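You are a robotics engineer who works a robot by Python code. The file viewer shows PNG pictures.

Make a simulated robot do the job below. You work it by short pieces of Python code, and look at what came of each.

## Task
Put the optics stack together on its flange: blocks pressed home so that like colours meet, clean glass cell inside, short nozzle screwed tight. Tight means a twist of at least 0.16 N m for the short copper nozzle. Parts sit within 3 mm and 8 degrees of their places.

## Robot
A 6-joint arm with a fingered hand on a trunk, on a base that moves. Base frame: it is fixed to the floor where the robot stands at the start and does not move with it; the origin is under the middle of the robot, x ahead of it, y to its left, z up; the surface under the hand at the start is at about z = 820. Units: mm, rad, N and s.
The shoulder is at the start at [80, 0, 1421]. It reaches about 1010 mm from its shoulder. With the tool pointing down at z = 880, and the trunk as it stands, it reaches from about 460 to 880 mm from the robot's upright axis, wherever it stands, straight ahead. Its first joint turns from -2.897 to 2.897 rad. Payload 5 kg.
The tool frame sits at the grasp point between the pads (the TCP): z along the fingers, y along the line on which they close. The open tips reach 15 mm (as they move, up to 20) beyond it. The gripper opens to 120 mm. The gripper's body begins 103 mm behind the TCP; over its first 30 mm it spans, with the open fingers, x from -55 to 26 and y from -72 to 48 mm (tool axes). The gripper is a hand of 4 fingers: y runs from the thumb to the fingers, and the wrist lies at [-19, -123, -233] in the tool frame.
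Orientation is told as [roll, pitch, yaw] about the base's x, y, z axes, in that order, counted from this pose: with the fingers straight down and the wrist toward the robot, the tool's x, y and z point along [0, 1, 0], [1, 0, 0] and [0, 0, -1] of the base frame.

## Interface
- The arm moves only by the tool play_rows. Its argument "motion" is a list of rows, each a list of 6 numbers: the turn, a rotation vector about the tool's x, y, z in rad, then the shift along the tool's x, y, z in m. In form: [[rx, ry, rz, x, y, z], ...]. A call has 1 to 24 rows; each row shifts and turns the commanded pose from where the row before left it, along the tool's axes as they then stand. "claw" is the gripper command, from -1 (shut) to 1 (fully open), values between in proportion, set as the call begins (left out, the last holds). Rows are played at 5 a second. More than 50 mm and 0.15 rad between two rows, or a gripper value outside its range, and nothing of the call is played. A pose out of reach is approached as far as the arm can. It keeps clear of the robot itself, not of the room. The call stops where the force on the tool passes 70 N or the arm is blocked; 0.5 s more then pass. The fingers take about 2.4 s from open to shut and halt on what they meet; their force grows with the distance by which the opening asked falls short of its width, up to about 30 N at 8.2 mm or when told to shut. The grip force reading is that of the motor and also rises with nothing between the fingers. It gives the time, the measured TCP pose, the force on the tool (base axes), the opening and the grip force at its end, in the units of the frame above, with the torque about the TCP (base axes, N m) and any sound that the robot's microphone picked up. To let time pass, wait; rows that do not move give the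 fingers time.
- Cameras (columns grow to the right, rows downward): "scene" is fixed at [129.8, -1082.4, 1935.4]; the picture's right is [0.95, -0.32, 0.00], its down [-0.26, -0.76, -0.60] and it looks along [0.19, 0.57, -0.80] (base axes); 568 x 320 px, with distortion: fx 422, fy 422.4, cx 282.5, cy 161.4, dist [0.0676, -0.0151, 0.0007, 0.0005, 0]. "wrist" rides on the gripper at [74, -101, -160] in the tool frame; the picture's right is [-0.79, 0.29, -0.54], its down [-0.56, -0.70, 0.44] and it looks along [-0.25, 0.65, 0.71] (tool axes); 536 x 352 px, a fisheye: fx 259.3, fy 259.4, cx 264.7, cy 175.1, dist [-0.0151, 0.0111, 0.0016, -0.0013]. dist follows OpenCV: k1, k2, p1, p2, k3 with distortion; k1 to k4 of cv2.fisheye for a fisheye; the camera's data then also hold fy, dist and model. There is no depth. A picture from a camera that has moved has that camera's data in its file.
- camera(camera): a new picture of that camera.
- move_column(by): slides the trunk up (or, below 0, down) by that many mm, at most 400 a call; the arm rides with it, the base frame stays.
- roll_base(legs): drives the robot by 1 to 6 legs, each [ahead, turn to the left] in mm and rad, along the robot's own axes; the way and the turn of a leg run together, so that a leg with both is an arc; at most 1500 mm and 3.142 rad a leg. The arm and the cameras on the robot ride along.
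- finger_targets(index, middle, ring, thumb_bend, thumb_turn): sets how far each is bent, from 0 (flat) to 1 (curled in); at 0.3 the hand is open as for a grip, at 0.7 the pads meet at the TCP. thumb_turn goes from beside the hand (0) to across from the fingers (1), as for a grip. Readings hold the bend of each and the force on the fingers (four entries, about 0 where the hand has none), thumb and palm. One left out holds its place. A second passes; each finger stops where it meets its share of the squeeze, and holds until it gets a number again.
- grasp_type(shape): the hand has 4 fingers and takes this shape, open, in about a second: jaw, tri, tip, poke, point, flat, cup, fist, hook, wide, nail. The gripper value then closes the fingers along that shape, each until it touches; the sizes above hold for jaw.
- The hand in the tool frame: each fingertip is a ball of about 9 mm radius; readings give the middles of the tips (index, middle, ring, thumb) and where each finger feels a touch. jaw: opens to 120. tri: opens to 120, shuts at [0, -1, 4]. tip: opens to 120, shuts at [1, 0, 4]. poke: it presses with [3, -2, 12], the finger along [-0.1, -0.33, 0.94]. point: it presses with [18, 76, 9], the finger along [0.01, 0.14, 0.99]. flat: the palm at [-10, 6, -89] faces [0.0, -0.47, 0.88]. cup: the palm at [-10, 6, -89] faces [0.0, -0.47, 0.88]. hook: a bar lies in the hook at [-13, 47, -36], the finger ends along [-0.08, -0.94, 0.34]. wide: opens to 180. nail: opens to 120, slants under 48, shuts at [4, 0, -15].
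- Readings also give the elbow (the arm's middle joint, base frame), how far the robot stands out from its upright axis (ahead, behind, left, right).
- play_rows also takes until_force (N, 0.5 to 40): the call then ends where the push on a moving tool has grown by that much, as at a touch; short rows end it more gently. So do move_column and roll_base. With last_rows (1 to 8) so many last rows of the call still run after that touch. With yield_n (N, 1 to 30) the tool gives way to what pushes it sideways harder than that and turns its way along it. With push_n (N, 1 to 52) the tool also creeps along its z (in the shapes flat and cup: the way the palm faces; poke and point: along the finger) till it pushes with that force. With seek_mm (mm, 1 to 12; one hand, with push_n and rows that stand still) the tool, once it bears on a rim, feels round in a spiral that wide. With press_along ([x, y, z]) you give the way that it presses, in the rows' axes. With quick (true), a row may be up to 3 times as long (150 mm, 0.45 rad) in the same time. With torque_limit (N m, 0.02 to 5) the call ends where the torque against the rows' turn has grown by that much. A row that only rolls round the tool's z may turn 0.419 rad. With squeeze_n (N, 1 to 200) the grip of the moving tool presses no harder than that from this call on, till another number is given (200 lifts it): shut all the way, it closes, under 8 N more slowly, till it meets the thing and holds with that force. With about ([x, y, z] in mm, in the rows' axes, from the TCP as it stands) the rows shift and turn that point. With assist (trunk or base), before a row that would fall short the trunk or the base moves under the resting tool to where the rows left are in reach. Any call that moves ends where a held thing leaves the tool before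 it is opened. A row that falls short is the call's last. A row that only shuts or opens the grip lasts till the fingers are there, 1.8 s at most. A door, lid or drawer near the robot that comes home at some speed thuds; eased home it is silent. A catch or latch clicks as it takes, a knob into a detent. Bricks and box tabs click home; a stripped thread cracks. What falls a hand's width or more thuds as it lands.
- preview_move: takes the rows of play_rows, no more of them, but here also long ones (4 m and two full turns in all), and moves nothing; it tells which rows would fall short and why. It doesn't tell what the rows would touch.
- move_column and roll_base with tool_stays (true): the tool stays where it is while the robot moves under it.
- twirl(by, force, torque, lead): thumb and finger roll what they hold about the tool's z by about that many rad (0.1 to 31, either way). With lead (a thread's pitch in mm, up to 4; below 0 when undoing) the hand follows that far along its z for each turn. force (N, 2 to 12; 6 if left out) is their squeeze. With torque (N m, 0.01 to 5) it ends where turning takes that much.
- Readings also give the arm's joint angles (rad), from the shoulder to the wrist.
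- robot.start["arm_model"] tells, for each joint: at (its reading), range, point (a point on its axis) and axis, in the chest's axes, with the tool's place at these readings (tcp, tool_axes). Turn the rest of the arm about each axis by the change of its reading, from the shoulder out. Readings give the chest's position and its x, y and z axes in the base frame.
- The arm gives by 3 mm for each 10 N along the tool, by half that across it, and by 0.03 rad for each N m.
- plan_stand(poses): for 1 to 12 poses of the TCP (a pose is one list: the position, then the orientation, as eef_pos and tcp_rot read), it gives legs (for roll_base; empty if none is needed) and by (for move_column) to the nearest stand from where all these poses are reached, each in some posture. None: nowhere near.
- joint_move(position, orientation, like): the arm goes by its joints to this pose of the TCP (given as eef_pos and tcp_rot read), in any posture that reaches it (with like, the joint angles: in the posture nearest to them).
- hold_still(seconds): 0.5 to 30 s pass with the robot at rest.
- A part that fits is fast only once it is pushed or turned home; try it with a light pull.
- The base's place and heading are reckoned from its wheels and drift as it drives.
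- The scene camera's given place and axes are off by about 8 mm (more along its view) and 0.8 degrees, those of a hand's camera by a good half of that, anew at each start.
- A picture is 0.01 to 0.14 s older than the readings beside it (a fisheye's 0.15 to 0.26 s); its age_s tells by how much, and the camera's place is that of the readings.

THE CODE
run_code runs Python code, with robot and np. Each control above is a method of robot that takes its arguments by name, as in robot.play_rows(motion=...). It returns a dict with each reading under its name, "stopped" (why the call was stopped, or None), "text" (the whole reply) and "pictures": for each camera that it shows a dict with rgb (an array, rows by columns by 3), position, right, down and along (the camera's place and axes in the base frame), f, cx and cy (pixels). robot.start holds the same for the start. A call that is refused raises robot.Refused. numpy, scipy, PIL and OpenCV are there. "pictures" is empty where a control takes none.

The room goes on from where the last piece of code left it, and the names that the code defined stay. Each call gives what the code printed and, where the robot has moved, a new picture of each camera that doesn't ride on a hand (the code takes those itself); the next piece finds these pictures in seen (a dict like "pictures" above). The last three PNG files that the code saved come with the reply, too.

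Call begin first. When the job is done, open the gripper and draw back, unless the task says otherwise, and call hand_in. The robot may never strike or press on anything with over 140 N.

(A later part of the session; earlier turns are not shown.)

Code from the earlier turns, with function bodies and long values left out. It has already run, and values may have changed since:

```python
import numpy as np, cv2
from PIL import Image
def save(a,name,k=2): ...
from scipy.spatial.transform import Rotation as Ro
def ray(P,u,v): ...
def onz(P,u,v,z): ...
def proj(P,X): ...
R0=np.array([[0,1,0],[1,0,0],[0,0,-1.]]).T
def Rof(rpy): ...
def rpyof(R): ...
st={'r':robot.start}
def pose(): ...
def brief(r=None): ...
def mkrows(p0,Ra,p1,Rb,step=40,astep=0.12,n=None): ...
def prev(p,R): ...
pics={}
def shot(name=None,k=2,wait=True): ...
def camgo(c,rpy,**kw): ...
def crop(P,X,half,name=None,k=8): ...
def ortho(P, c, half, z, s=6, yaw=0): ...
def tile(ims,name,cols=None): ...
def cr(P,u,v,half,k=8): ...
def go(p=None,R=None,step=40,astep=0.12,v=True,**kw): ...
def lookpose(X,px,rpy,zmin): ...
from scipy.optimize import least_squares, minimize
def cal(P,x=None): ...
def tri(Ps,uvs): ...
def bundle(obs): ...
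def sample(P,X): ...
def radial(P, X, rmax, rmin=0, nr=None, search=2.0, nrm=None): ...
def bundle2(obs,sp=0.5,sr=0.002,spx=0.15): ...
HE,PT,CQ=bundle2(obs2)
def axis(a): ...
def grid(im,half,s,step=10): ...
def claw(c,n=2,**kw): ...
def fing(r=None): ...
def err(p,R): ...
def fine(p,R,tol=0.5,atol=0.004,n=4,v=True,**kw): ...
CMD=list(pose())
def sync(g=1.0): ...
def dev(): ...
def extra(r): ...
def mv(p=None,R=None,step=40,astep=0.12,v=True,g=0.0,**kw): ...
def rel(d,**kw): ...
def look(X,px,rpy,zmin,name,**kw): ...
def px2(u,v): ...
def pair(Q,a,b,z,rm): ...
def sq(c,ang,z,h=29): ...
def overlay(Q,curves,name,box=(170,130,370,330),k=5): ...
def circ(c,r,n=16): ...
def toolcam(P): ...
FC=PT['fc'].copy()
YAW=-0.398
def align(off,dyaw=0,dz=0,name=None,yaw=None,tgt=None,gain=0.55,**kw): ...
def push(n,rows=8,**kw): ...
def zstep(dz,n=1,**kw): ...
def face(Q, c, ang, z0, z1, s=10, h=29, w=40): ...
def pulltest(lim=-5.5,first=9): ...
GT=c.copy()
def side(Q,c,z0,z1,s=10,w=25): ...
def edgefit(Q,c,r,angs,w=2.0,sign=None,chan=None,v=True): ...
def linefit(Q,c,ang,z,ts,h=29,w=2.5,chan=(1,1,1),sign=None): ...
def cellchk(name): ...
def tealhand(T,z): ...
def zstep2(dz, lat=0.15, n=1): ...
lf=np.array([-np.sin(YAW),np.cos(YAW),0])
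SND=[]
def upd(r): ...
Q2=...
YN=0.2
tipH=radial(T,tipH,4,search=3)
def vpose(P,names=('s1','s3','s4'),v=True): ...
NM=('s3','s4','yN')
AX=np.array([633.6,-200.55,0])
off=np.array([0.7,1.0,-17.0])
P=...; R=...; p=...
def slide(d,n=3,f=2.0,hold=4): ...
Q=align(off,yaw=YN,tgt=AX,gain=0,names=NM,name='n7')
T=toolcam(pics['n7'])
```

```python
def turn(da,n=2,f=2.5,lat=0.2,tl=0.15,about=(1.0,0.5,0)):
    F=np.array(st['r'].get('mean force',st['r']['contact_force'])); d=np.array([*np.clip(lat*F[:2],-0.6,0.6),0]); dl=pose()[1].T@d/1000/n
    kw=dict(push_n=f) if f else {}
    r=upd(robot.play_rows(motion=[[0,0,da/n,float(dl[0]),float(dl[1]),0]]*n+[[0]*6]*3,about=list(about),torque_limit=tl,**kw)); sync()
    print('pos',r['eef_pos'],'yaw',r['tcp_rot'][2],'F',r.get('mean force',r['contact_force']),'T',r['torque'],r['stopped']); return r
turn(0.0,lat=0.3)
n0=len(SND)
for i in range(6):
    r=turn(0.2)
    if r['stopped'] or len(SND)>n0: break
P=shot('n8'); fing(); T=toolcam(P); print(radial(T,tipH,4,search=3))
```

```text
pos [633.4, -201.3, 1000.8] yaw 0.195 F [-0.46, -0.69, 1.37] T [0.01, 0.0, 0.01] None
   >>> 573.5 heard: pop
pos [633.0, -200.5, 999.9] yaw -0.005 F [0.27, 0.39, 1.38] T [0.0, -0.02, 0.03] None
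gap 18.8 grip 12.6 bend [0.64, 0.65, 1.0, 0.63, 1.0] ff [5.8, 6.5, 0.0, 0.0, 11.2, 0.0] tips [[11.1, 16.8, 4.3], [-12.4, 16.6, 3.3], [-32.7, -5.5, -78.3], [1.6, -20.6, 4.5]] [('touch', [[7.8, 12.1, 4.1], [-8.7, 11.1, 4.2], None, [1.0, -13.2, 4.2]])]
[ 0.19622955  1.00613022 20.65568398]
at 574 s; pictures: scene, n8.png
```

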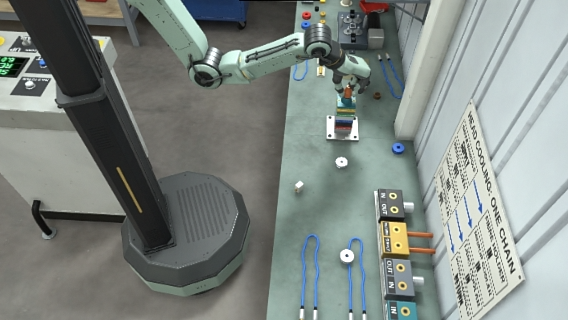

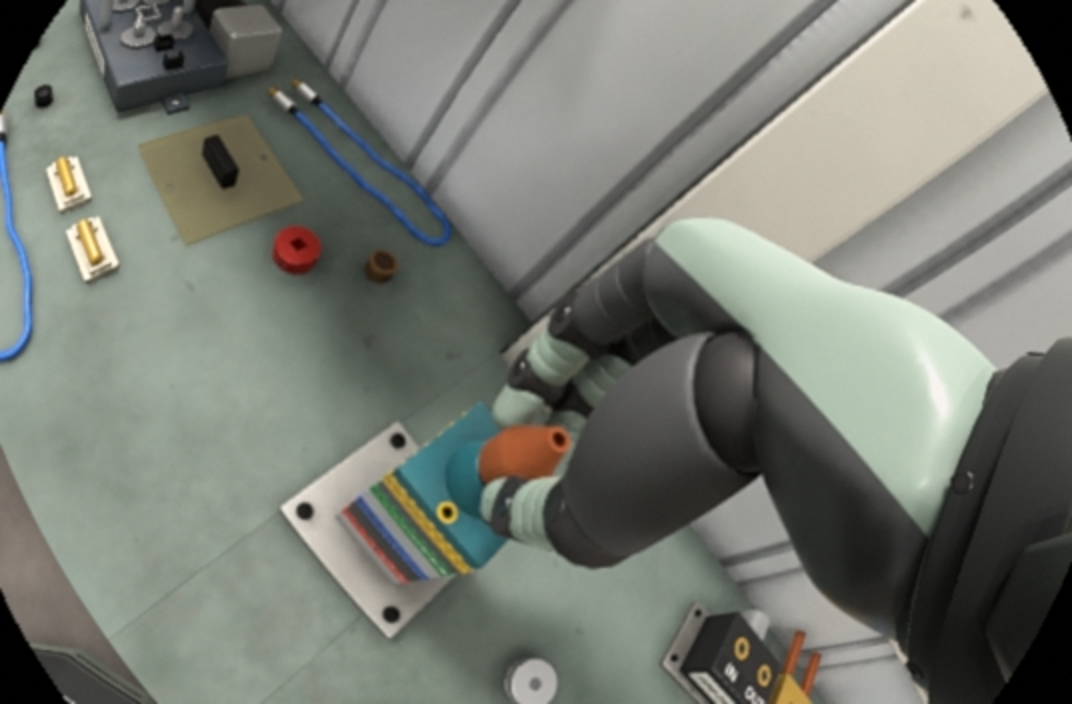

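```python
claw(-0.35,5); brief(); fing()
P=shot('n9'); T=toolcam(P); print(radial(T,tipH,4,search=3))
sync(); rel([0,0,45],step=6,g=0.5)
mv([AX[0],AX[1],1046],[0,0,YAW],astep=0.08,g=0.5)
upd(robot.grasp_type(shape='tip')); claw(-0.3,6); fing()
P=shot('n10'); p,R,Q=vpose(P,names=('s3','s4','yN'))
def noz(Q,z0=1020):
    t=radial(Q,np.array([AX[0],AX[1],z0]),4,search=4); uv=proj(Q,t)[0]; d=ray(Q,*uv); o=np.array(Q['position'])
    s=((AX[:2]-o[:2])@d[:2])/(d[:2]@d[:2]); X=o+s*d; print('  nozzle tip on axis z %.1f, side miss %.1f'%(X[2],np.linalg.norm((X-AX)[:2]))); return X
noz(Q)
Image.fromarray(np.array(cr(P,225,250,55,9))).save('a.png')
```

```text
t 576.2 pos [634.1, -200.2, 998.5] rot [0.001, 0.001, -0.005] F [-0.1, -0.4, -0.3] T [0.01, 0.02, 0.03] gap 38.7 grip 0.0 stop None
gap 38.7 grip 0.0 bend [0.57, 0.57, 0.95, 0.57, 1.0] ff [0.0, 0.1, 0.0, 0.0, 0.0, 0.0] tips [[12.2, 28.5, 4.1], [-11.7, 28.7, 4.1], [-33.2, -8.6, -65.8], [1.1, -29.1, 3.9]] []
[ 0.74487381  0.60423164 20.65568398]
t 578.7 pos [634.8, -201.4, 1043.9] rot [-0.002, 0.0, -0.007] F [0.0, -0.7, 0.9] T [0.01, -0.01, 0.0] gap 38.7 grip 0.1 stop None
   dev [ 0.7 -1.2  0.4] [-0.003 -0.001 -0.002] ["joints allow a turn about the tool's z of: [1.745, -1.222]"]
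t 580.1 pos [632.7, -200.5, 1046.7] rot [0.002, 0.003, -0.403] F [-0.3, 0.1, 0.2] T [-0.03, -0.02, 0.01] gap 38.9 grip 0.1 stop None
   dev [-0.9  0.1  0.7] [ 0.003  0.002 -0.005] ["joints allow a turn about the tool's z of: [1.396, -1.571]"]
gap 39.9 grip 0.1 bend [0.55, 0.93, 0.95, 0.57, 1.0] ff [0.1, 0.0, 0.0, 0.0, 0.1, 0.0] tips [[-0.2, 29.6, 5.4], [-11.8, -4.8, -55.0], [-33.1, -7.4, -65.5], [-0.9, -30.7, 3.8]] []
  vpose corr [-0.3   0.99 -0.1 ] [ 0.0009  0.0001 -0.0004] chi2 2.7
  nozzle tip on axis z 1019.2, side miss 0.1
at 585 s; pictures: scene, n9.png, n10.png, a.png
```

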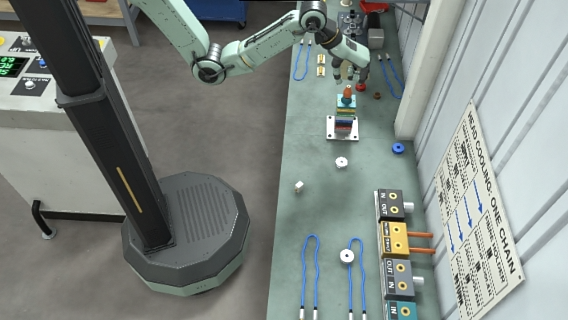

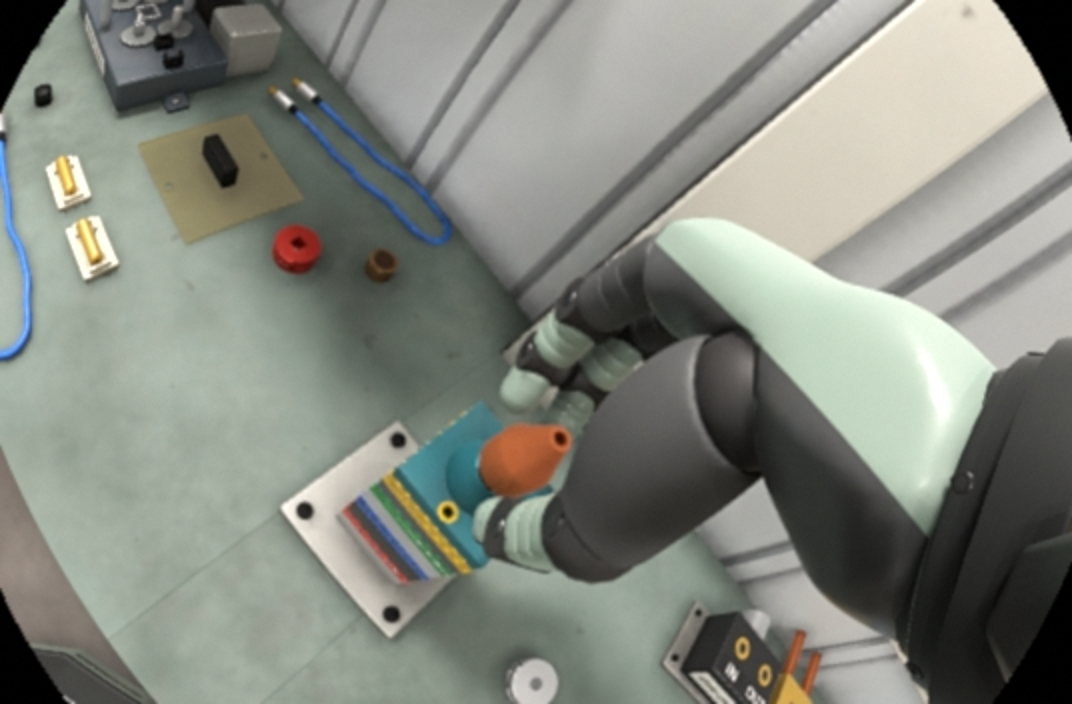

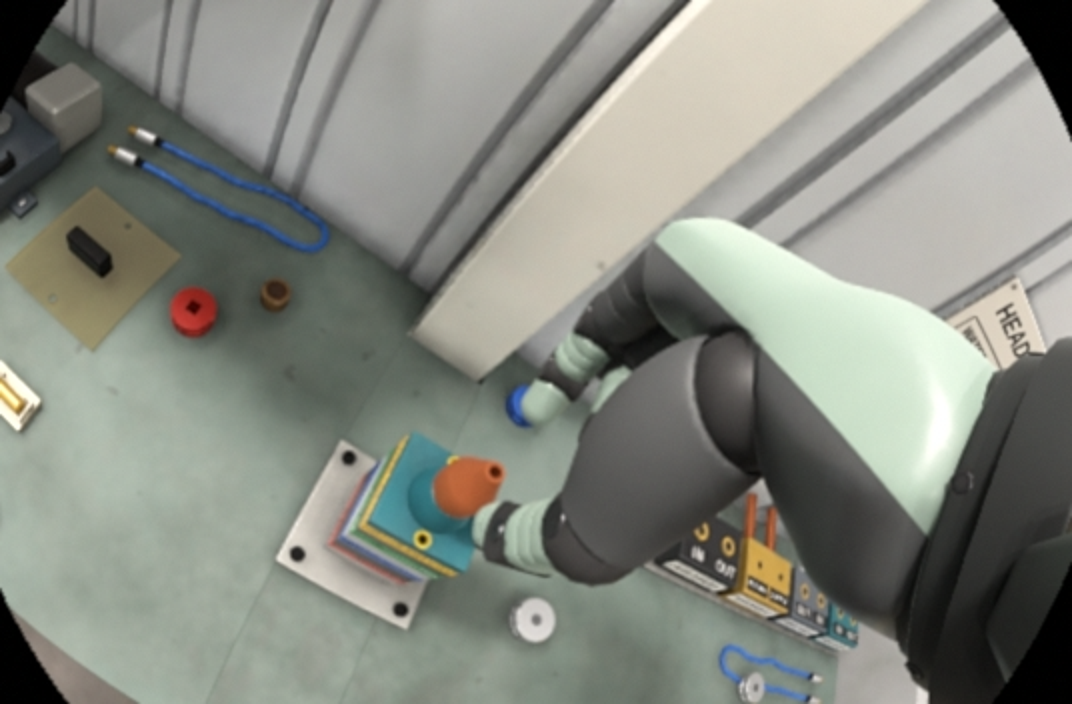

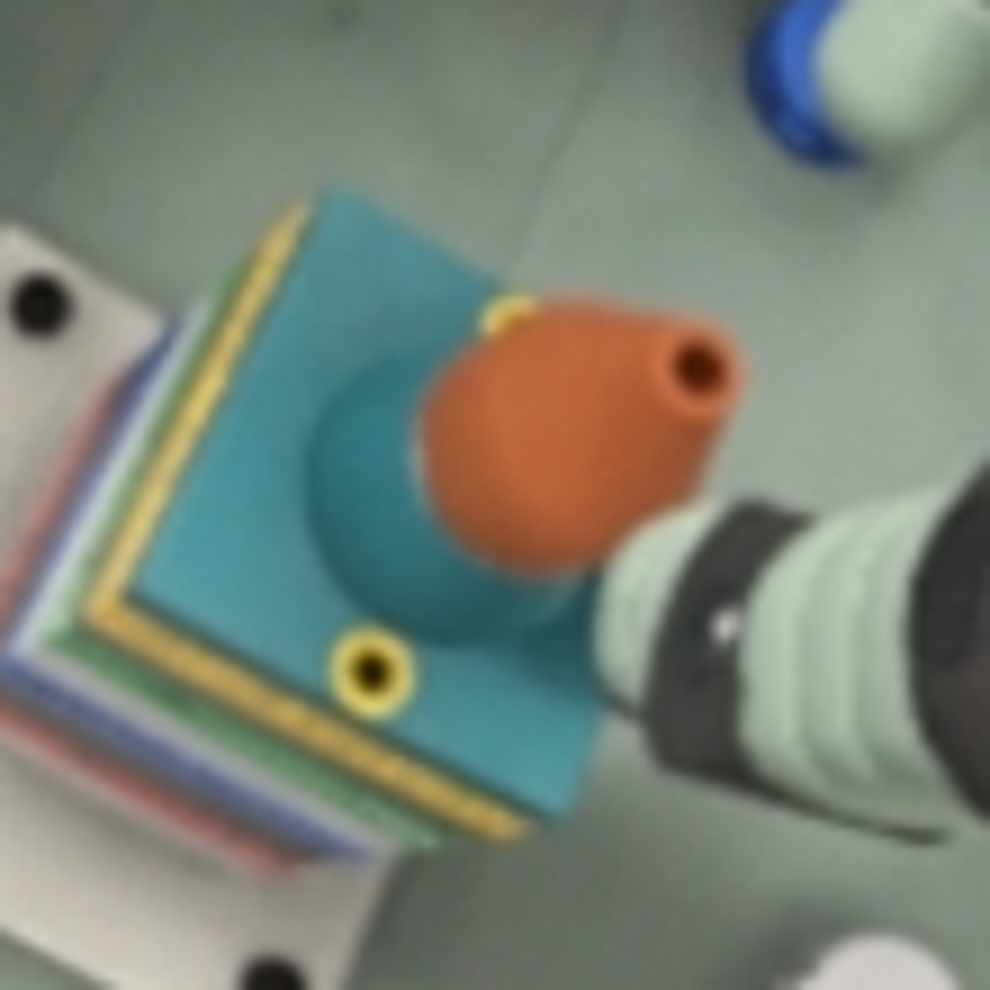

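```python
NM=('s3','s4','yN'); off=np.array([0.5,0.5,0])
align(off,tgt=AX,gain=0.6,dz=-25,names=NM); align(off,tgt=AX,gain=0.4,dz=-15,names=NM)
p,R,Q=vpose(shot(),names=NM); CMD[0],CMD[1]=p,R; rel([0,0,996-p[2]],step=3,until_force=2)
for i in range(8):
    P=shot(); p,R,Q=vpose(P,v=False,names=NM); b=p+R@R0.T@off
    if np.linalg.norm((AX-b)[:2])<0.7: print('ok',b); break
    align(off,tgt=AX,gain=0.4,names=NM)
P=shot('n11'); p,R,Q=vpose(P,names=NM); noz(Q,1019); print(radial(toolcam(P),[0.5,0.5,1019.2-p[2]],4,search=3)); fing(); brief()
```

```text
vpose corr [-0.29  0.99 -0.09] [ 0.0009  0.0001 -0.0004] chi2 2.8
  part at [ 633.1 -199.3 1046.6] err [ 0.54 -1.21] ang [-0.0015 -0.0042  0.0014] F [-0.21, -0.09, 0.25]
  vpose corr [-0.31  0.62 -0.26] [-0.0002 -0.0003 -0.0002] chi2 1.6
  part at [ 634.1 -200.  1022. ] err [-0.54 -0.54] ang [-0.0004 -0.0038  0.0012] F [0.34, 0.32, 0.08]
  vpose corr [ 0.76  1.18 -0.32] [-0.0006 -0.0009 -0.0004] chi2 5.2
t 589.4 pos [634.4, -202.9, 996.0] rot [0.001, -0.003, -0.398] F [-0.1, 0.4, -0.5] T [0.01, -0.01, 0.01] gap 39.9 grip 0.0 stop None
   dev [ 1.1 -0.9  0. ] [0.0014 0.0027 0.0024] ["joints allow a turn about the tool's z of: [1.571, -2.094]"]
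  vpose corr [-0.11  0.49 -0.72] [-0.0009 -0.0012 -0.0004] chi2 2.9
  part at [ 635.  -202.1  995.7] err [-1.44  1.6 ] ang [0.0028 0.0058 0.0004] F [-0.15, -0.16, 0.37]
  vpose corr [ 0.06  0.33 -0.33] [-0.0009 -0.0013 -0.0006] chi2 2.9
  part at [ 633.2 -201.9  996.5] err [0.38 1.36] ang [0.0029 0.006  0.0006] F [-0.37, -0.02, 0.01]
  vpose corr [ 0.19  0.5  -0.25] [-0.0006 -0.0007 -0.0003] chi2 1.5
  part at [ 634.3 -200.3  996.1] err [-0.75 -0.22] ang [ 0.0009  0.0016 -0.0057] F [-0.06, 0.19, -0.18]
  vpose corr [-1.19 -0.19 -0.66] [-0.0022 -0.0002 -0.0003] chi2 6.4
  part at [ 633.3 -201.6  996.8] err [0.34 1.07] ang [ 0.0026  0.0011 -0.0057] F [0.04, 0.23, -0.01]
ok [ 633.49017057 -200.96757297  997.01703823]
  vpose corr [-0.58  0.85 -0.21] [-0.0005  0.0007 -0.0002] chi2 3.1
  nozzle tip on axis z 1019.2, side miss 0.1
[ 0.25562897  1.89376526 22.20510093]
gap 39.9 grip 0.1 bend [0.55, 0.93, 0.95, 0.57, 1.0] ff [0.0, 0.1, 0.0, 0.0, 0.1, 0.0] tips [[-0.2, 29.6, 5.4], [-11.8, -4.8, -55.0], [-33.1, -7.4, -65.5], [-0.9, -30.7, 3.8]] []
t 596.6 pos [633.3, -202.2, 997.2] rot [0.0, 0.001, -0.401] F [-0.4, -0.1, 0.1] T [0.0, 0.02, -0.03] gap 39.9 grip 0.1 stop None
at 597 s; pictures: scene, n11.png
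```

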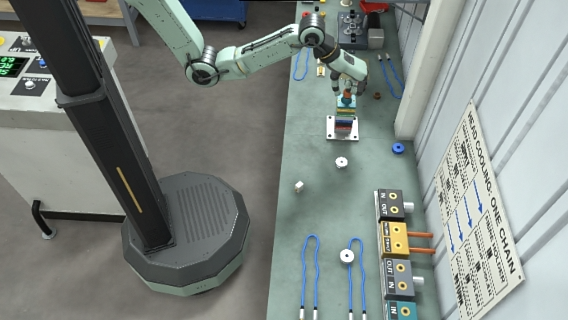

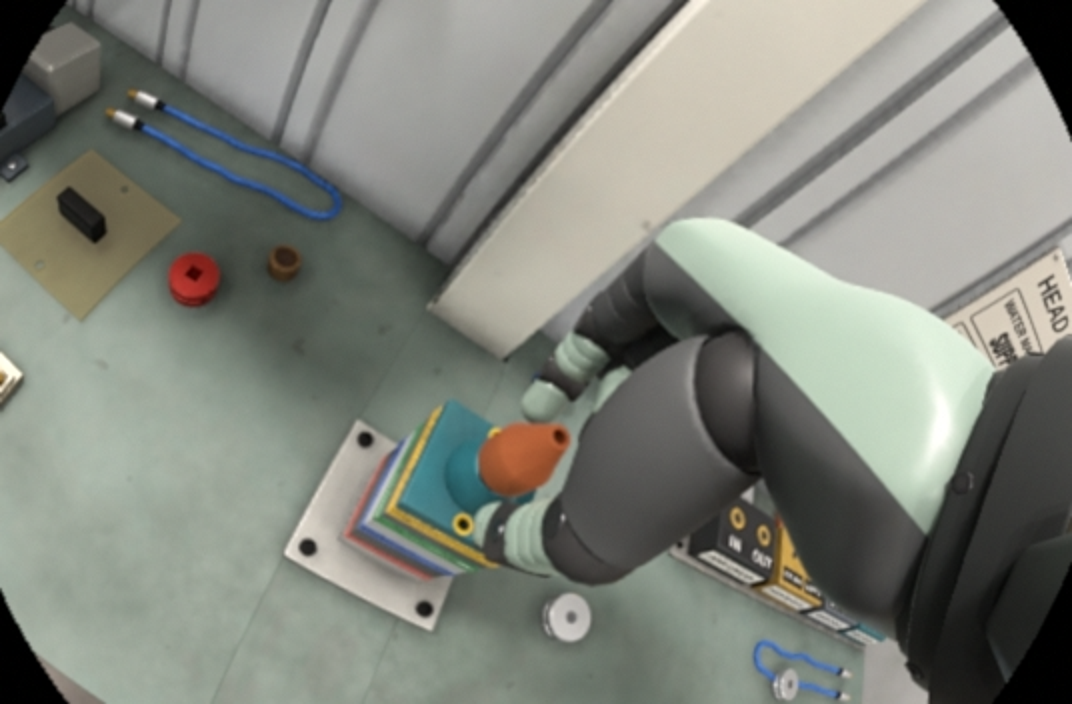

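```python
sync(); rel(0.7*lf+[0,0,-0.5],v=False)
r=upd(robot.twirl(by=3.14,force=5,torque=0.1,lead=2)); brief(); print(extra(r)); fing(); sync()
P=shot('n12'); p,R,Q=vpose(P,names=NM); noz(Q,1018)
```

```text
t 610.3 pos [632.7, -201.2, 995.7] rot [0.0, 0.001, -0.401] F [-0.5, -0.4, -0.4] T [0.01, -0.01, 0.01] gap 28.0 grip 0.0 stop None
['mean force: [0.89, -0.49, 0.16]', 'fingers rolled: 3.107', 'strokes: 5']
gap 28.0 grip 0.0 bend [0.6, 0.94, 0.96, 0.61, 1.0] ff [0.0, 0.1, 0.1, 0.0, 0.0, 0.1] tips [[7.5, 23.6, 4.7], [-10.6, -4.2, -58.0], [-32.8, -6.8, -67.6], [-7.5, -23.5, 4.0]] []
  vpose corr [-0.14  1.09 -0.54] [-0.0006 -0.0003 -0.0003] chi2 3.4
  nozzle tip on axis z 1018.1, side miss 0.1
at 611 s; pictures: scene, n12.png
```

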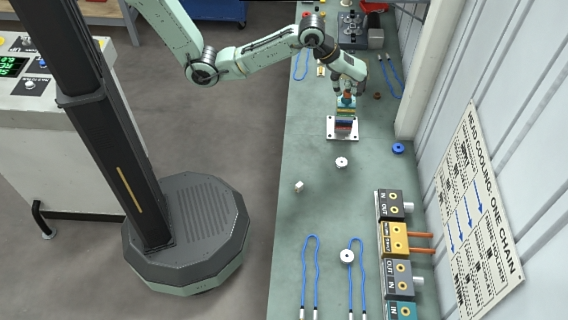

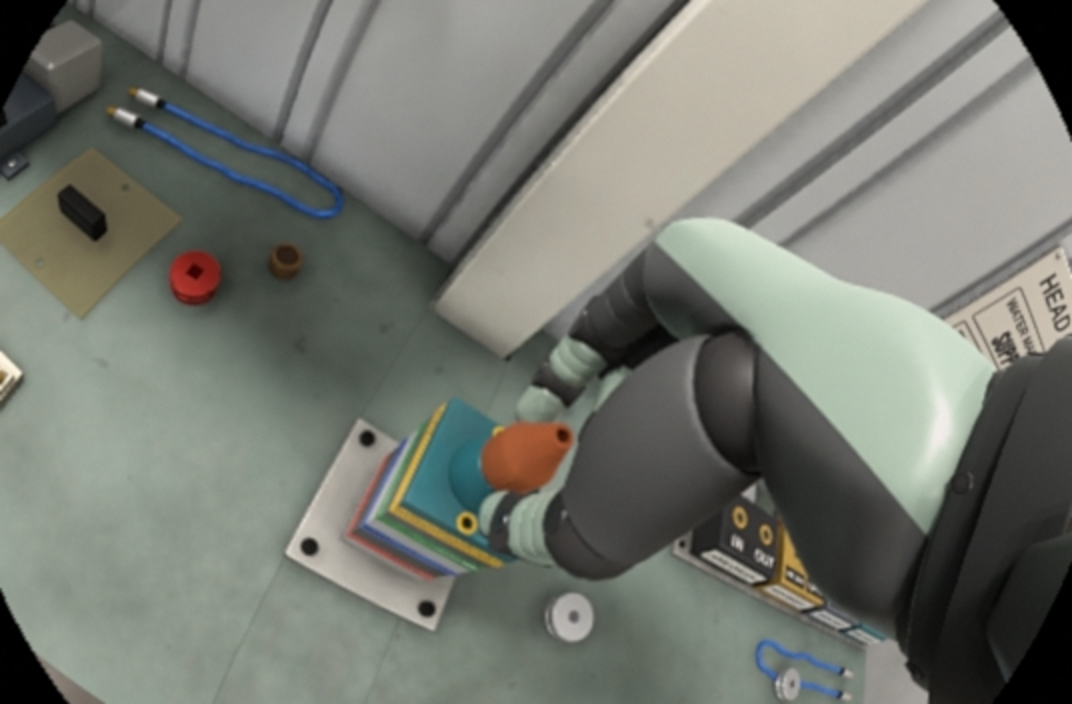

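```python
for i in range(3):
    r=upd(robot.twirl(by=6.28,force=5,torque=0.1,lead=2)); brief(); print(extra(r)); sync()
    P=shot('n13'); p,R,Q=vpose(P,names=NM); X=noz(Q,pose()[0][2]+22)
    print('  hand off axis',(AX-(p+R@R0.T@off))[:2].round(1))
    if r['stopped'] or r['fingers rolled']<5.8: break
```

```text
t 633.6 pos [632.9, -202.3, 994.3] rot [0.0, 0.003, -0.401] F [0.3, 0.7, 1.2] T [-0.01, -0.03, -0.03] gap 22.8 grip 0.0 stop None
['mean force: [0.6, -0.52, -0.05]', 'fingers rolled: 6.301', 'strokes: 10']
  vpose corr [-0.39  0.53 -0.66] [-0.0015 -0.0004 -0.0002] chi2 3.4
  nozzle tip on axis z 1015.6, side miss 0.1
  hand off axis [0.3 0.9]
   >>> 660.4 heard: pop
t 660.4 pos [633.7, -203.1, 992.9] rot [0.001, 0.002, -0.403] F [-0.2, 0.6, 0.3] T [0.01, 0.0, 0.0] gap 46.2 grip 0.0 stop the twist at the wrist rose to the torque asked for
['heard: pop', 'fingers rolled: 4.189', 'strokes: 6', 'stopped: the twist at the wrist rose to the torque asked for']
  vpose corr [-0.05 -0.29  0.35] [ 0.0005 -0.0005 -0.0003] chi2 0.8
  nozzle tip on axis z 1015.0, side miss 0.8
  hand off axis [-0.8  2.4]
at 661 s; pictures: scene, n13.png
```

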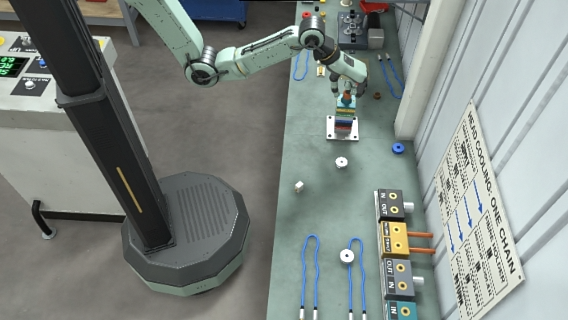

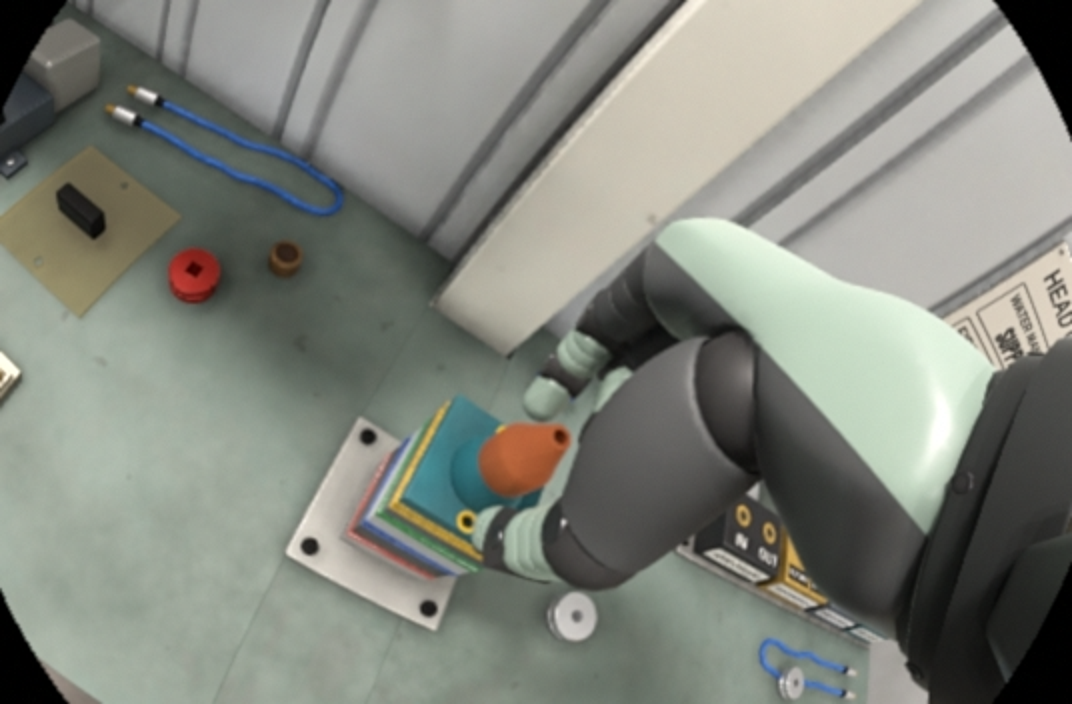

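```python
rel([0,0,48],step=6,g=0.5)
upd(robot.grasp_type(shape='tri')); claw(-0.3,6); fing()
P=shot('n14'); p,R,Q=vpose(P,names=NM); X=noz(Q,1015)
off=np.array([0.8,0.9,0])
align(off,tgt=AX,gain=0.6,dz=-25,names=NM); align(off,tgt=AX,gain=0.4,dz=-13,names=NM)
p,R,Q=vpose(shot(),names=NM); CMD[0],CMD[1]=p,R; rel([0,0,992.5-p[2]],step=3,until_force=2)
for i in range(8):
    P=shot(); p,R,Q=vpose(P,v=False,names=NM); b=p+R@R0.T@off
    if np.linalg.norm((AX-b)[:2])<0.8: print('ok',b); break
    align(off,tgt=AX,gain=0.4,names=NM)
P=shot('n15'); p,R,Q=vpose(P,names=NM); print(radial(toolcam(P),[0.5,0.5,1014.7-p[2]],4,search=3))
def tmean(n=8):
    Ts=[];Fs=[]
    for i in range(n):
        r=upd(robot.hold_still(seconds=0.5)); Ts.append(r['torque']); Fs.append(r['mean force'])
    return np.mean(Ts,0),np.mean(Fs,0),np.std(Ts,0)
T0=tmean(12); print(T0)
claw(-1,9,squeeze_n=20); brief(); fing(); print(tmean(6))
```

```text
t 663.1 pos [630.9, -202.1, 1040.5] rot [0.001, 0.002, -0.403] F [0.0, 0.1, 0.2] T [0.02, 0.02, -0.01] gap 46.2 grip 0.0 stop None
   dev [-2.8  1.  -0.4] [-0.  0.  0.] ["joints allow a turn about the tool's z of: [1.396, -1.571]"]
gap 42.7 grip 0.0 bend [0.56, 0.56, 0.95, 0.55, 1.0] ff [0.0, 0.1, 0.0, 0.0, 0.0, 0.0] tips [[10.8, 30.0, 5.1], [-12.1, 29.9, 5.5], [-32.8, -8.8, -64.8], [0.1, -30.0, 2.8]] []
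  vpose corr [ 0.49  0.67 -0.02] [ 0.0017 -0.0013 -0.0002] chi2 2.9
  nozzle tip on axis z 1015.0, side miss 0.8
  vpose corr [0.49 0.63 0.01] [ 0.0016 -0.0013 -0.0003] chi2 2.8
  part at [ 632.5 -200.9 1040.3] err [1.12 0.3 ] ang [-0.0041 -0.002   0.0053] F [-0.01, -0.27, 0.0]
  vpose corr [-1.29  0.66 -0.15] [ 0.002  -0.0003 -0.0004] chi2 5.5
  part at [ 632.1 -198.9 1014.7] err [ 1.5  -1.62] ang [-0.0045 -0.003   0.0054] F [-0.26, 0.18, 0.05]
  vpose corr [-0.16  1.05 -0.31] [ 0.0016 -0.0008 -0.0003] chi2 3.3
t 672.5 pos [633.9, -201.8, 992.6] rot [0.001, 0.004, -0.403] F [0.9, -0.6, -0.1] T [0.0, 0.01, 0.0] gap 42.7 grip 0.0 stop None
   dev [-0.1 -0.8  0.1] [-0.0016  0.0008  0.0003] ["joints allow a turn about the tool's z of: [1.571, -2.094]"]
  vpose corr [-0.29  0.41  0.3 ] [ 0.0021 -0.0011 -0.0008] chi2 3.7
  part at [ 634.8 -201.   993. ] err [-1.2   0.42] ang [-0.0046 -0.0022  0.0058] F [-0.07, 0.03, 0.07]
  vpose corr [-0.68  0.55  0.31] [ 0.0022 -0.0003 -0.0007] chi2 4.2
  part at [ 634.6 -200.9  992.9] err [-1.01  0.38] ang [-0.0062  0.0063 -0.0013] F [-0.3, -0.34, 0.13]
  vpose corr [-0.02 -0.87  0.32] [ 0.0003 -0.0022 -0.0003] chi2 4.1
  part at [ 634.7 -200.9  993. ] err [-1.06  0.39] ang [ 0.0069  0.0089 -0.0027] F [0.2, 0.05, -0.14]
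  vpose corr [ 0.34  0.19 -0.07] [ 0.0012 -0.0019 -0.0005] chi2 2.6
  part at [ 634.8 -199.8  992.5] err [-1.22 -0.76] ang [ 0.0027 -0.0018 -0.0025] F [0.39, -0.18, -0.04]
  vpose corr [ 0.33  0.19 -0.05] [ 0.0013 -0.002  -0.0005] chi2 2.8
  part at [ 634.9 -199.8  992.5] err [-1.32 -0.76] ang [ 0.0026 -0.0018 -0.0025] F [0.01, 0.35, -0.14]
  vpose corr [-0.6  -0.56  0.22] [ 0.0004 -0.0004 -0.    ] chi2 1.5
  part at [ 633.1 -199.9  992.7] err [ 0.52 -0.62] ang [ 0.0034 -0.0034 -0.003 ] F [0.33, 0.3, -0.17]
  vpose corr [ 0.27 -0.5   0.72] [ 0.0005 -0.0001 -0.0003] chi2 2.0
  part at [ 634.4 -201.4  994. ] err [-0.76  0.84] ang [-0.0033 -0.0041  0.0033] F [0.08, -0.19, -0.37]
  vpose corr [-0.67  0.54 -0.23] [ 0.0011 -0.0012 -0.0005] chi2 3.0
  part at [ 633.2 -199.9  992.8] err [ 0.39 -0.61] ang [-0.004  -0.003   0.0035] F [-0.06, -0.08, -0.25]
  vpose corr [-0.7   0.56 -0.25] [ 0.0011 -0.0013 -0.0006] chi2 3.2
[ 0.78360596  1.50568848 21.94905991]
(array([ 0.00166667, -0.00333333, -0.00083333]), array([-0.10583333,  0.01166667,  0.01333333]), array([0.01993043, 0.01433721, 0.01934698]))
   >>> 693.7 heard: snap
t 693.7 pos [632.8, -202.9, 992.5] rot [0.001, 0.003, -0.401] F [-0.3, -1.0, 0.3] T [0.01, 0.0, -0.07] gap 20.3 grip 14.3 stop None
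gap 20.3 grip 14.3 bend [0.64, 0.66, 1.0, 0.62, 1.0] ff [7.5, 4.9, 0.1, 0.0, 12.1, 0.0] tips [[10.9, 18.8, 4.9], [-10.8, 15.8, 4.2], [-32.5, -5.6, -78.7], [0.4, -21.1, 2.4]] [('touch', [[9.3, 12.3, 5.7], [-7.1, 11.2, 3.3], None, [1.8, -13.0, 2.6]])]
(array([-0.01166667, -0.03666667,  0.015     ]), array([-0.73333333, -0.59      , -0.08666667]), array([0.0134371 , 0.01490712, 0.01707825]))
at 697 s; pictures: scene, n14.png, n15.png
```

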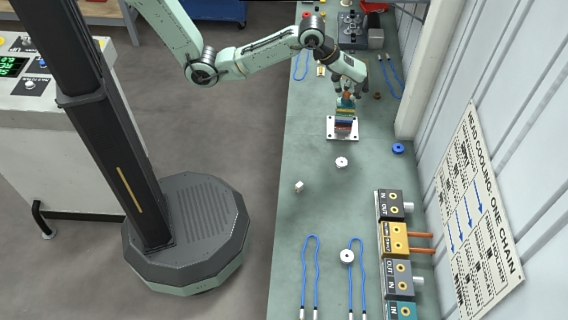

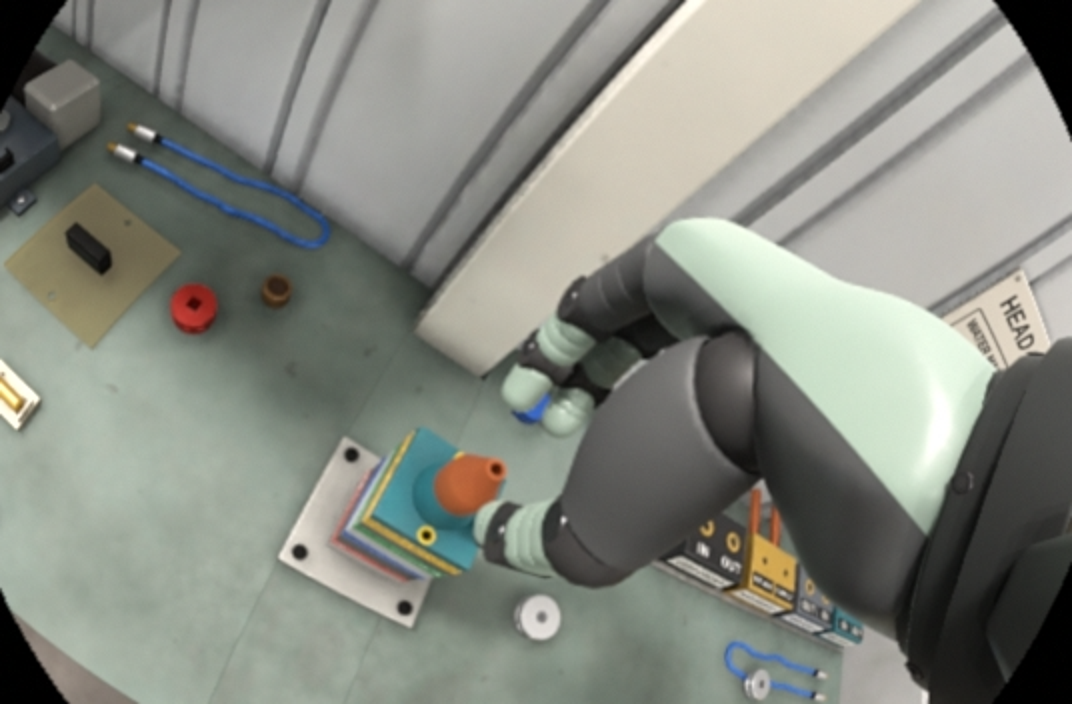

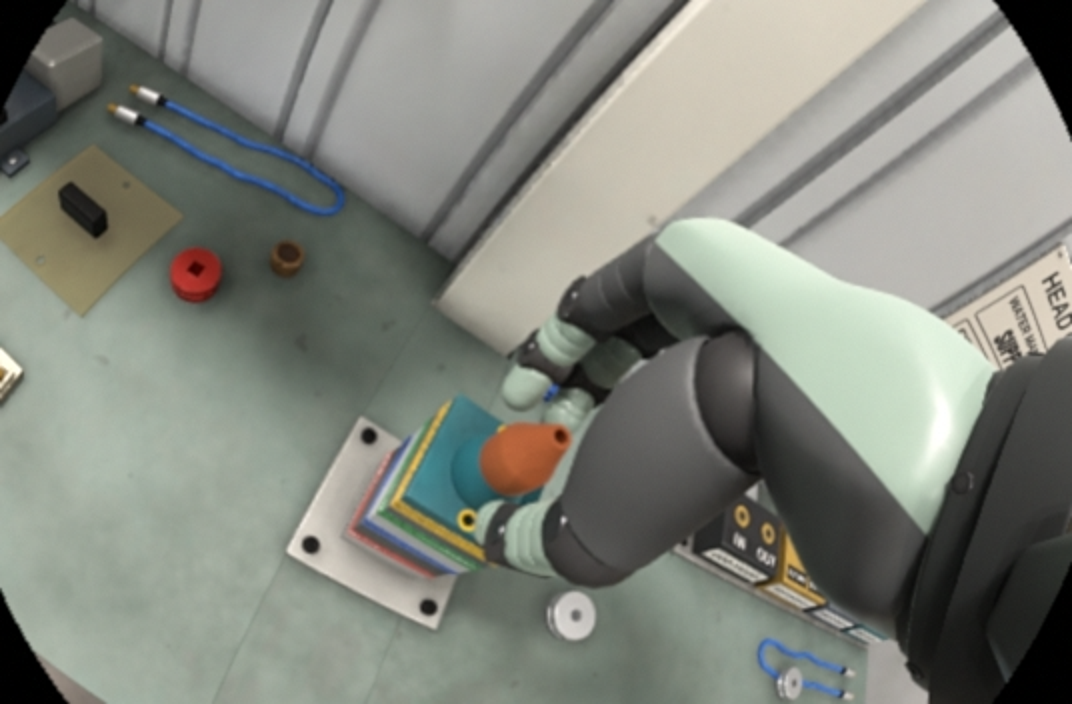

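```python
def tstep(da,n=2,lat=0.25,k=4):
    F=np.array(st['r'].get('mean force',st['r']['contact_force'])); d=np.array([*np.clip(lat*F[:2],-0.5,0.5),0]); dl=pose()[1].T@d/1000/n
    r=upd(robot.play_rows(motion=[[0,0,da/n,float(dl[0]),float(dl[1]),0]]*n+[[0]*6]*2,about=[0.6,0.2,0])); t1=r['torque'][2]
    T,F,_=tmean(k); r=st['r']; sync()
    print('yaw',r['tcp_rot'][2],'z',r['eef_pos'][2],'Tz first %.2f mean %.3f'%(t1,T[2]),'Txy',T[:2].round(2),'F',F.round(1),'grip',r['grip_force'],r['stopped']); return T[2]
fing()
for i in range(12):
    t=tstep(0.03)
    if t>0.15: break
fing()
```

```text
gap 20.2 grip 14.0 bend [0.64, 0.66, 1.0, 0.62, 1.0] ff [7.7, 3.1, 0.1, 0.0, 11.9, 0.1] tips [[11.8, 18.2, 5.6], [-11.8, 16.4, 4.5], [-32.2, -5.1, -77.4], [0.4, -21.1, 2.4]] [('touch', [[10.7, 12.5, 5.2], [-7.1, 9.8, 4.8], None, [1.9, -13.2, 3.3]])]
yaw -0.427 z 992.3 Tz first -0.01 mean 0.000 Txy [-0.03 -0.02] F [ 1.  -1.   1.2] grip 14.1 None
yaw -0.455 z 993.2 Tz first 0.04 mean 0.013 Txy [0.   0.04] F [-0.2 -0.2  0.2] grip 13.9 None
yaw -0.487 z 992.5 Tz first 0.06 mean 0.065 Txy [-0.01 -0.01] F [-1.  -1.2  0.4] grip 20.0 None
yaw -0.515 z 992.5 Tz first 0.13 mean 0.122 Txy [-0.   -0.02] F [-0.2  0.3  0. ] grip 19.9 None
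yaw -0.543 z 992.5 Tz first 0.10 mean 0.138 Txy [ 0.   -0.02] F [ 0.4  0.4 -0.2] grip 20.0 None
yaw -0.574 z 992.5 Tz first 0.19 mean 0.183 Txy [-0.01 -0.03] F [ 0.7  2.2 -0.2] grip 20.6 None
gap 19.2 grip 20.6 bend [0.65, 0.66, 1.0, 0.62, 1.0] ff [12.7, 6.7, 0.0, 0.0, 16.6, 0.0] tips [[10.9, 17.2, 3.5], [-11.8, 15.3, 3.7], [-32.2, -5.1, -77.4], [0.2, -19.9, 3.4]] [('touch', [[8.0, 12.5, 3.8], [-9.1, 9.5, 4.0], None, [-0.4, -13.0, 2.1]])]
at 715 s; pictures: scene
```

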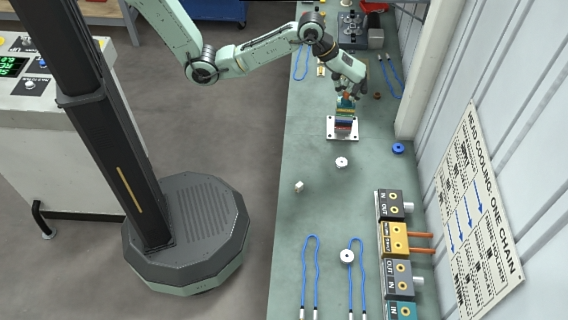

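```python
for i in range(6):
    t=tstep(0.025,k=6)
    if t>0.215: break
print(tmean(12)); fing()
P=shot('n16'); p,R,Q=vpose(P,names=NM); X=noz(Q,1015)
```

```text
>>> 716.2 heard: pop
yaw -0.596 z 992.8 Tz first 0.16 mean 0.148 Txy [-0.01 -0.01] F [1.6 1.2 0. ] grip 20.8 None
yaw -0.622 z 993.2 Tz first 0.18 mean 0.188 Txy [0.01 0.03] F [-0.2  0.7 -2. ] grip 20.1 None
yaw -0.644 z 993.0 Tz first 0.21 mean 0.192 Txy [-0.01  0.03] F [-0.3  1.8  0. ] grip 20.0 None
yaw -0.673 z 991.5 Tz first 0.23 mean 0.188 Txy [-0.03  0.03] F [-0.3 -0.6  0. ] grip 20.3 None
yaw -0.697 z 991.8 Tz first 0.23 mean 0.225 Txy [ 0.01 -0.02] F [ 1.3 -0.5  0.1] grip 19.8 None
(array([-0.0025    , -0.00916667,  0.21416667]), array([ 0.77916667, -0.07333333, -0.04583333]), array([0.01534329, 0.02059868, 0.01255543]))
gap 18.3 grip 20.1 bend [0.65, 0.66, 1.0, 0.63, 1.0] ff [13.7, 6.9, 0.1, 0.1, 16.8, 0.0] tips [[11.0, 17.4, 4.7], [-11.7, 15.7, 4.1], [-32.2, -5.1, -77.4], [-0.1, -20.6, 3.0]] [('touch', [[8.5, 11.9, 3.6], [-7.9, 10.2, 4.4], None, [0.4, -14.4, 2.9]])]
  vpose corr [-1.03  0.58  0.52] [ 0.0024 -0.0006 -0.0006] chi2 6.2
  nozzle tip on axis z 1015.1, side miss 0.5
at 742 s; pictures: scene, n16.png
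```

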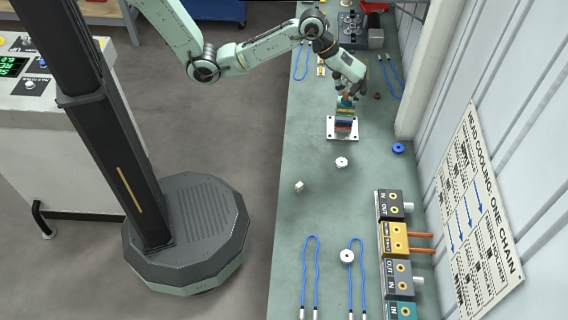

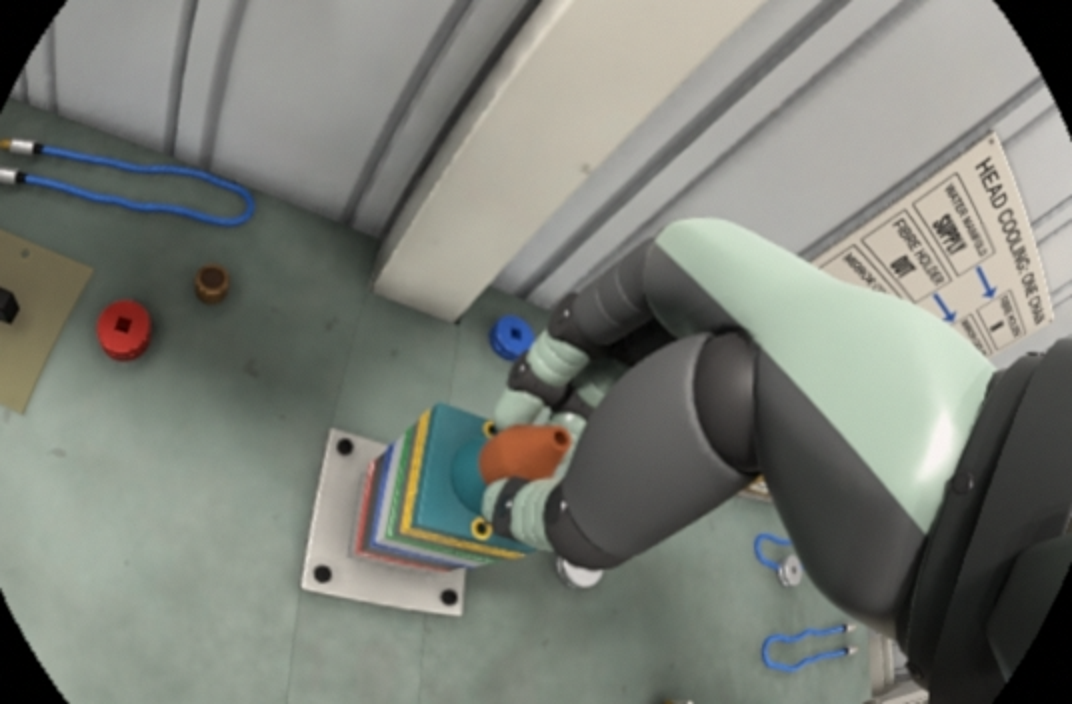

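```python
for i in range(2):
    t=tstep(0.025,k=6)
    if t>0.24: break
print(tmean(8))
claw(-0.3,6); brief(); sync()
rel([0,0,50],step=6,g=0.5)
claw(0.5,4)
mv([520,-230,1050],[0,-0.2,-0.4],step=20,astep=0.08,g=0.5)
p,R=lookpose([FC[0],FC[1],940],(205,160),[0,-0.5,-0.4],930); print(p)
mv(p,R,step=20,g=0.5); P=shot('c11')
p,R,Q4=vpose(P,names=('s3','s4'))
tile([face(Q4,FC,YAW+np.pi,840,970,s=8),face(Q4,GT,YAW+np.pi,930,1030,s=10,h=0,w=30)],'a.png'); print(SND)
```

```text
yaw -0.723 z 991.9 Tz first 0.21 mean 0.220 Txy [0.02 0.01] F [-0.8  0.4  0.1] grip 20.1 None
yaw -0.75 z 993.6 Tz first 0.25 mean 0.225 Txy [-0. -0.] F [-0.5  0.4 -2.1] grip 20.2 None
(array([ 0.00125, -0.00375,  0.24375]), array([-0.5125 ,  0.20125, -2.11375]), array([0.02087912, 0.01653595, 0.0205776 ]))
t 756.4 pos [632.2, -200.8, 995.4] rot [0.002, -0.002, -0.758] F [0.4, 0.0, -0.3] T [0.02, 0.01, 0.02] gap 41.6 grip 0.2 stop None
t 758.5 pos [632.5, -201.4, 1043.5] rot [0.002, -0.002, -0.758] F [0.0, 0.0, 0.2] T [-0.02, -0.01, -0.01] gap 41.6 grip 0.2 stop None
   dev [ 0.3 -0.6 -1.9] [-0.  0.  0.] ["joints allow a turn about the tool's z of: [1.047, -1.92]"]
t 762.1 pos [520.6, -230.6, 1047.9] rot [-0.002, -0.203, -0.398] F [0.4, -0.1, -0.5] T [-0.01, 0.05, 0.01] gap 89.8 grip 0.1 stop None
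   dev [ 0.6 -0.6 -2.1] [-0.003  -0.002   0.0016] ["joints allow a turn about the tool's z of: [1.396, -1.396]"]
[ 525.80414891 -225.96586463  959.95023942]
t 763.6 pos [524.6, -228.0, 959.3] rot [0.003, -0.497, -0.396] F [-0.6, 0.5, -0.2] T [-0.02, -0.02, 0.03] gap 90.0 grip 0.1 stop None
   dev [-1.2 -2.  -0.7] [0.0036 0.0017 0.0054] ["joints allow a turn about the tool's z of: [2.269, -2.094]"]
  vpose corr [-2.35  0.75 -2.01] [0.0006 0.0025 0.0003] chi2 19.4
[(522.9, 'heard: snap'), (573.5, 'heard: pop'), (660.4, 'heard: pop'), (693.7, 'heard: snap'), (716.2, 'heard: pop')]
at 764 s; pictures: scene, c11.png, a.png
```

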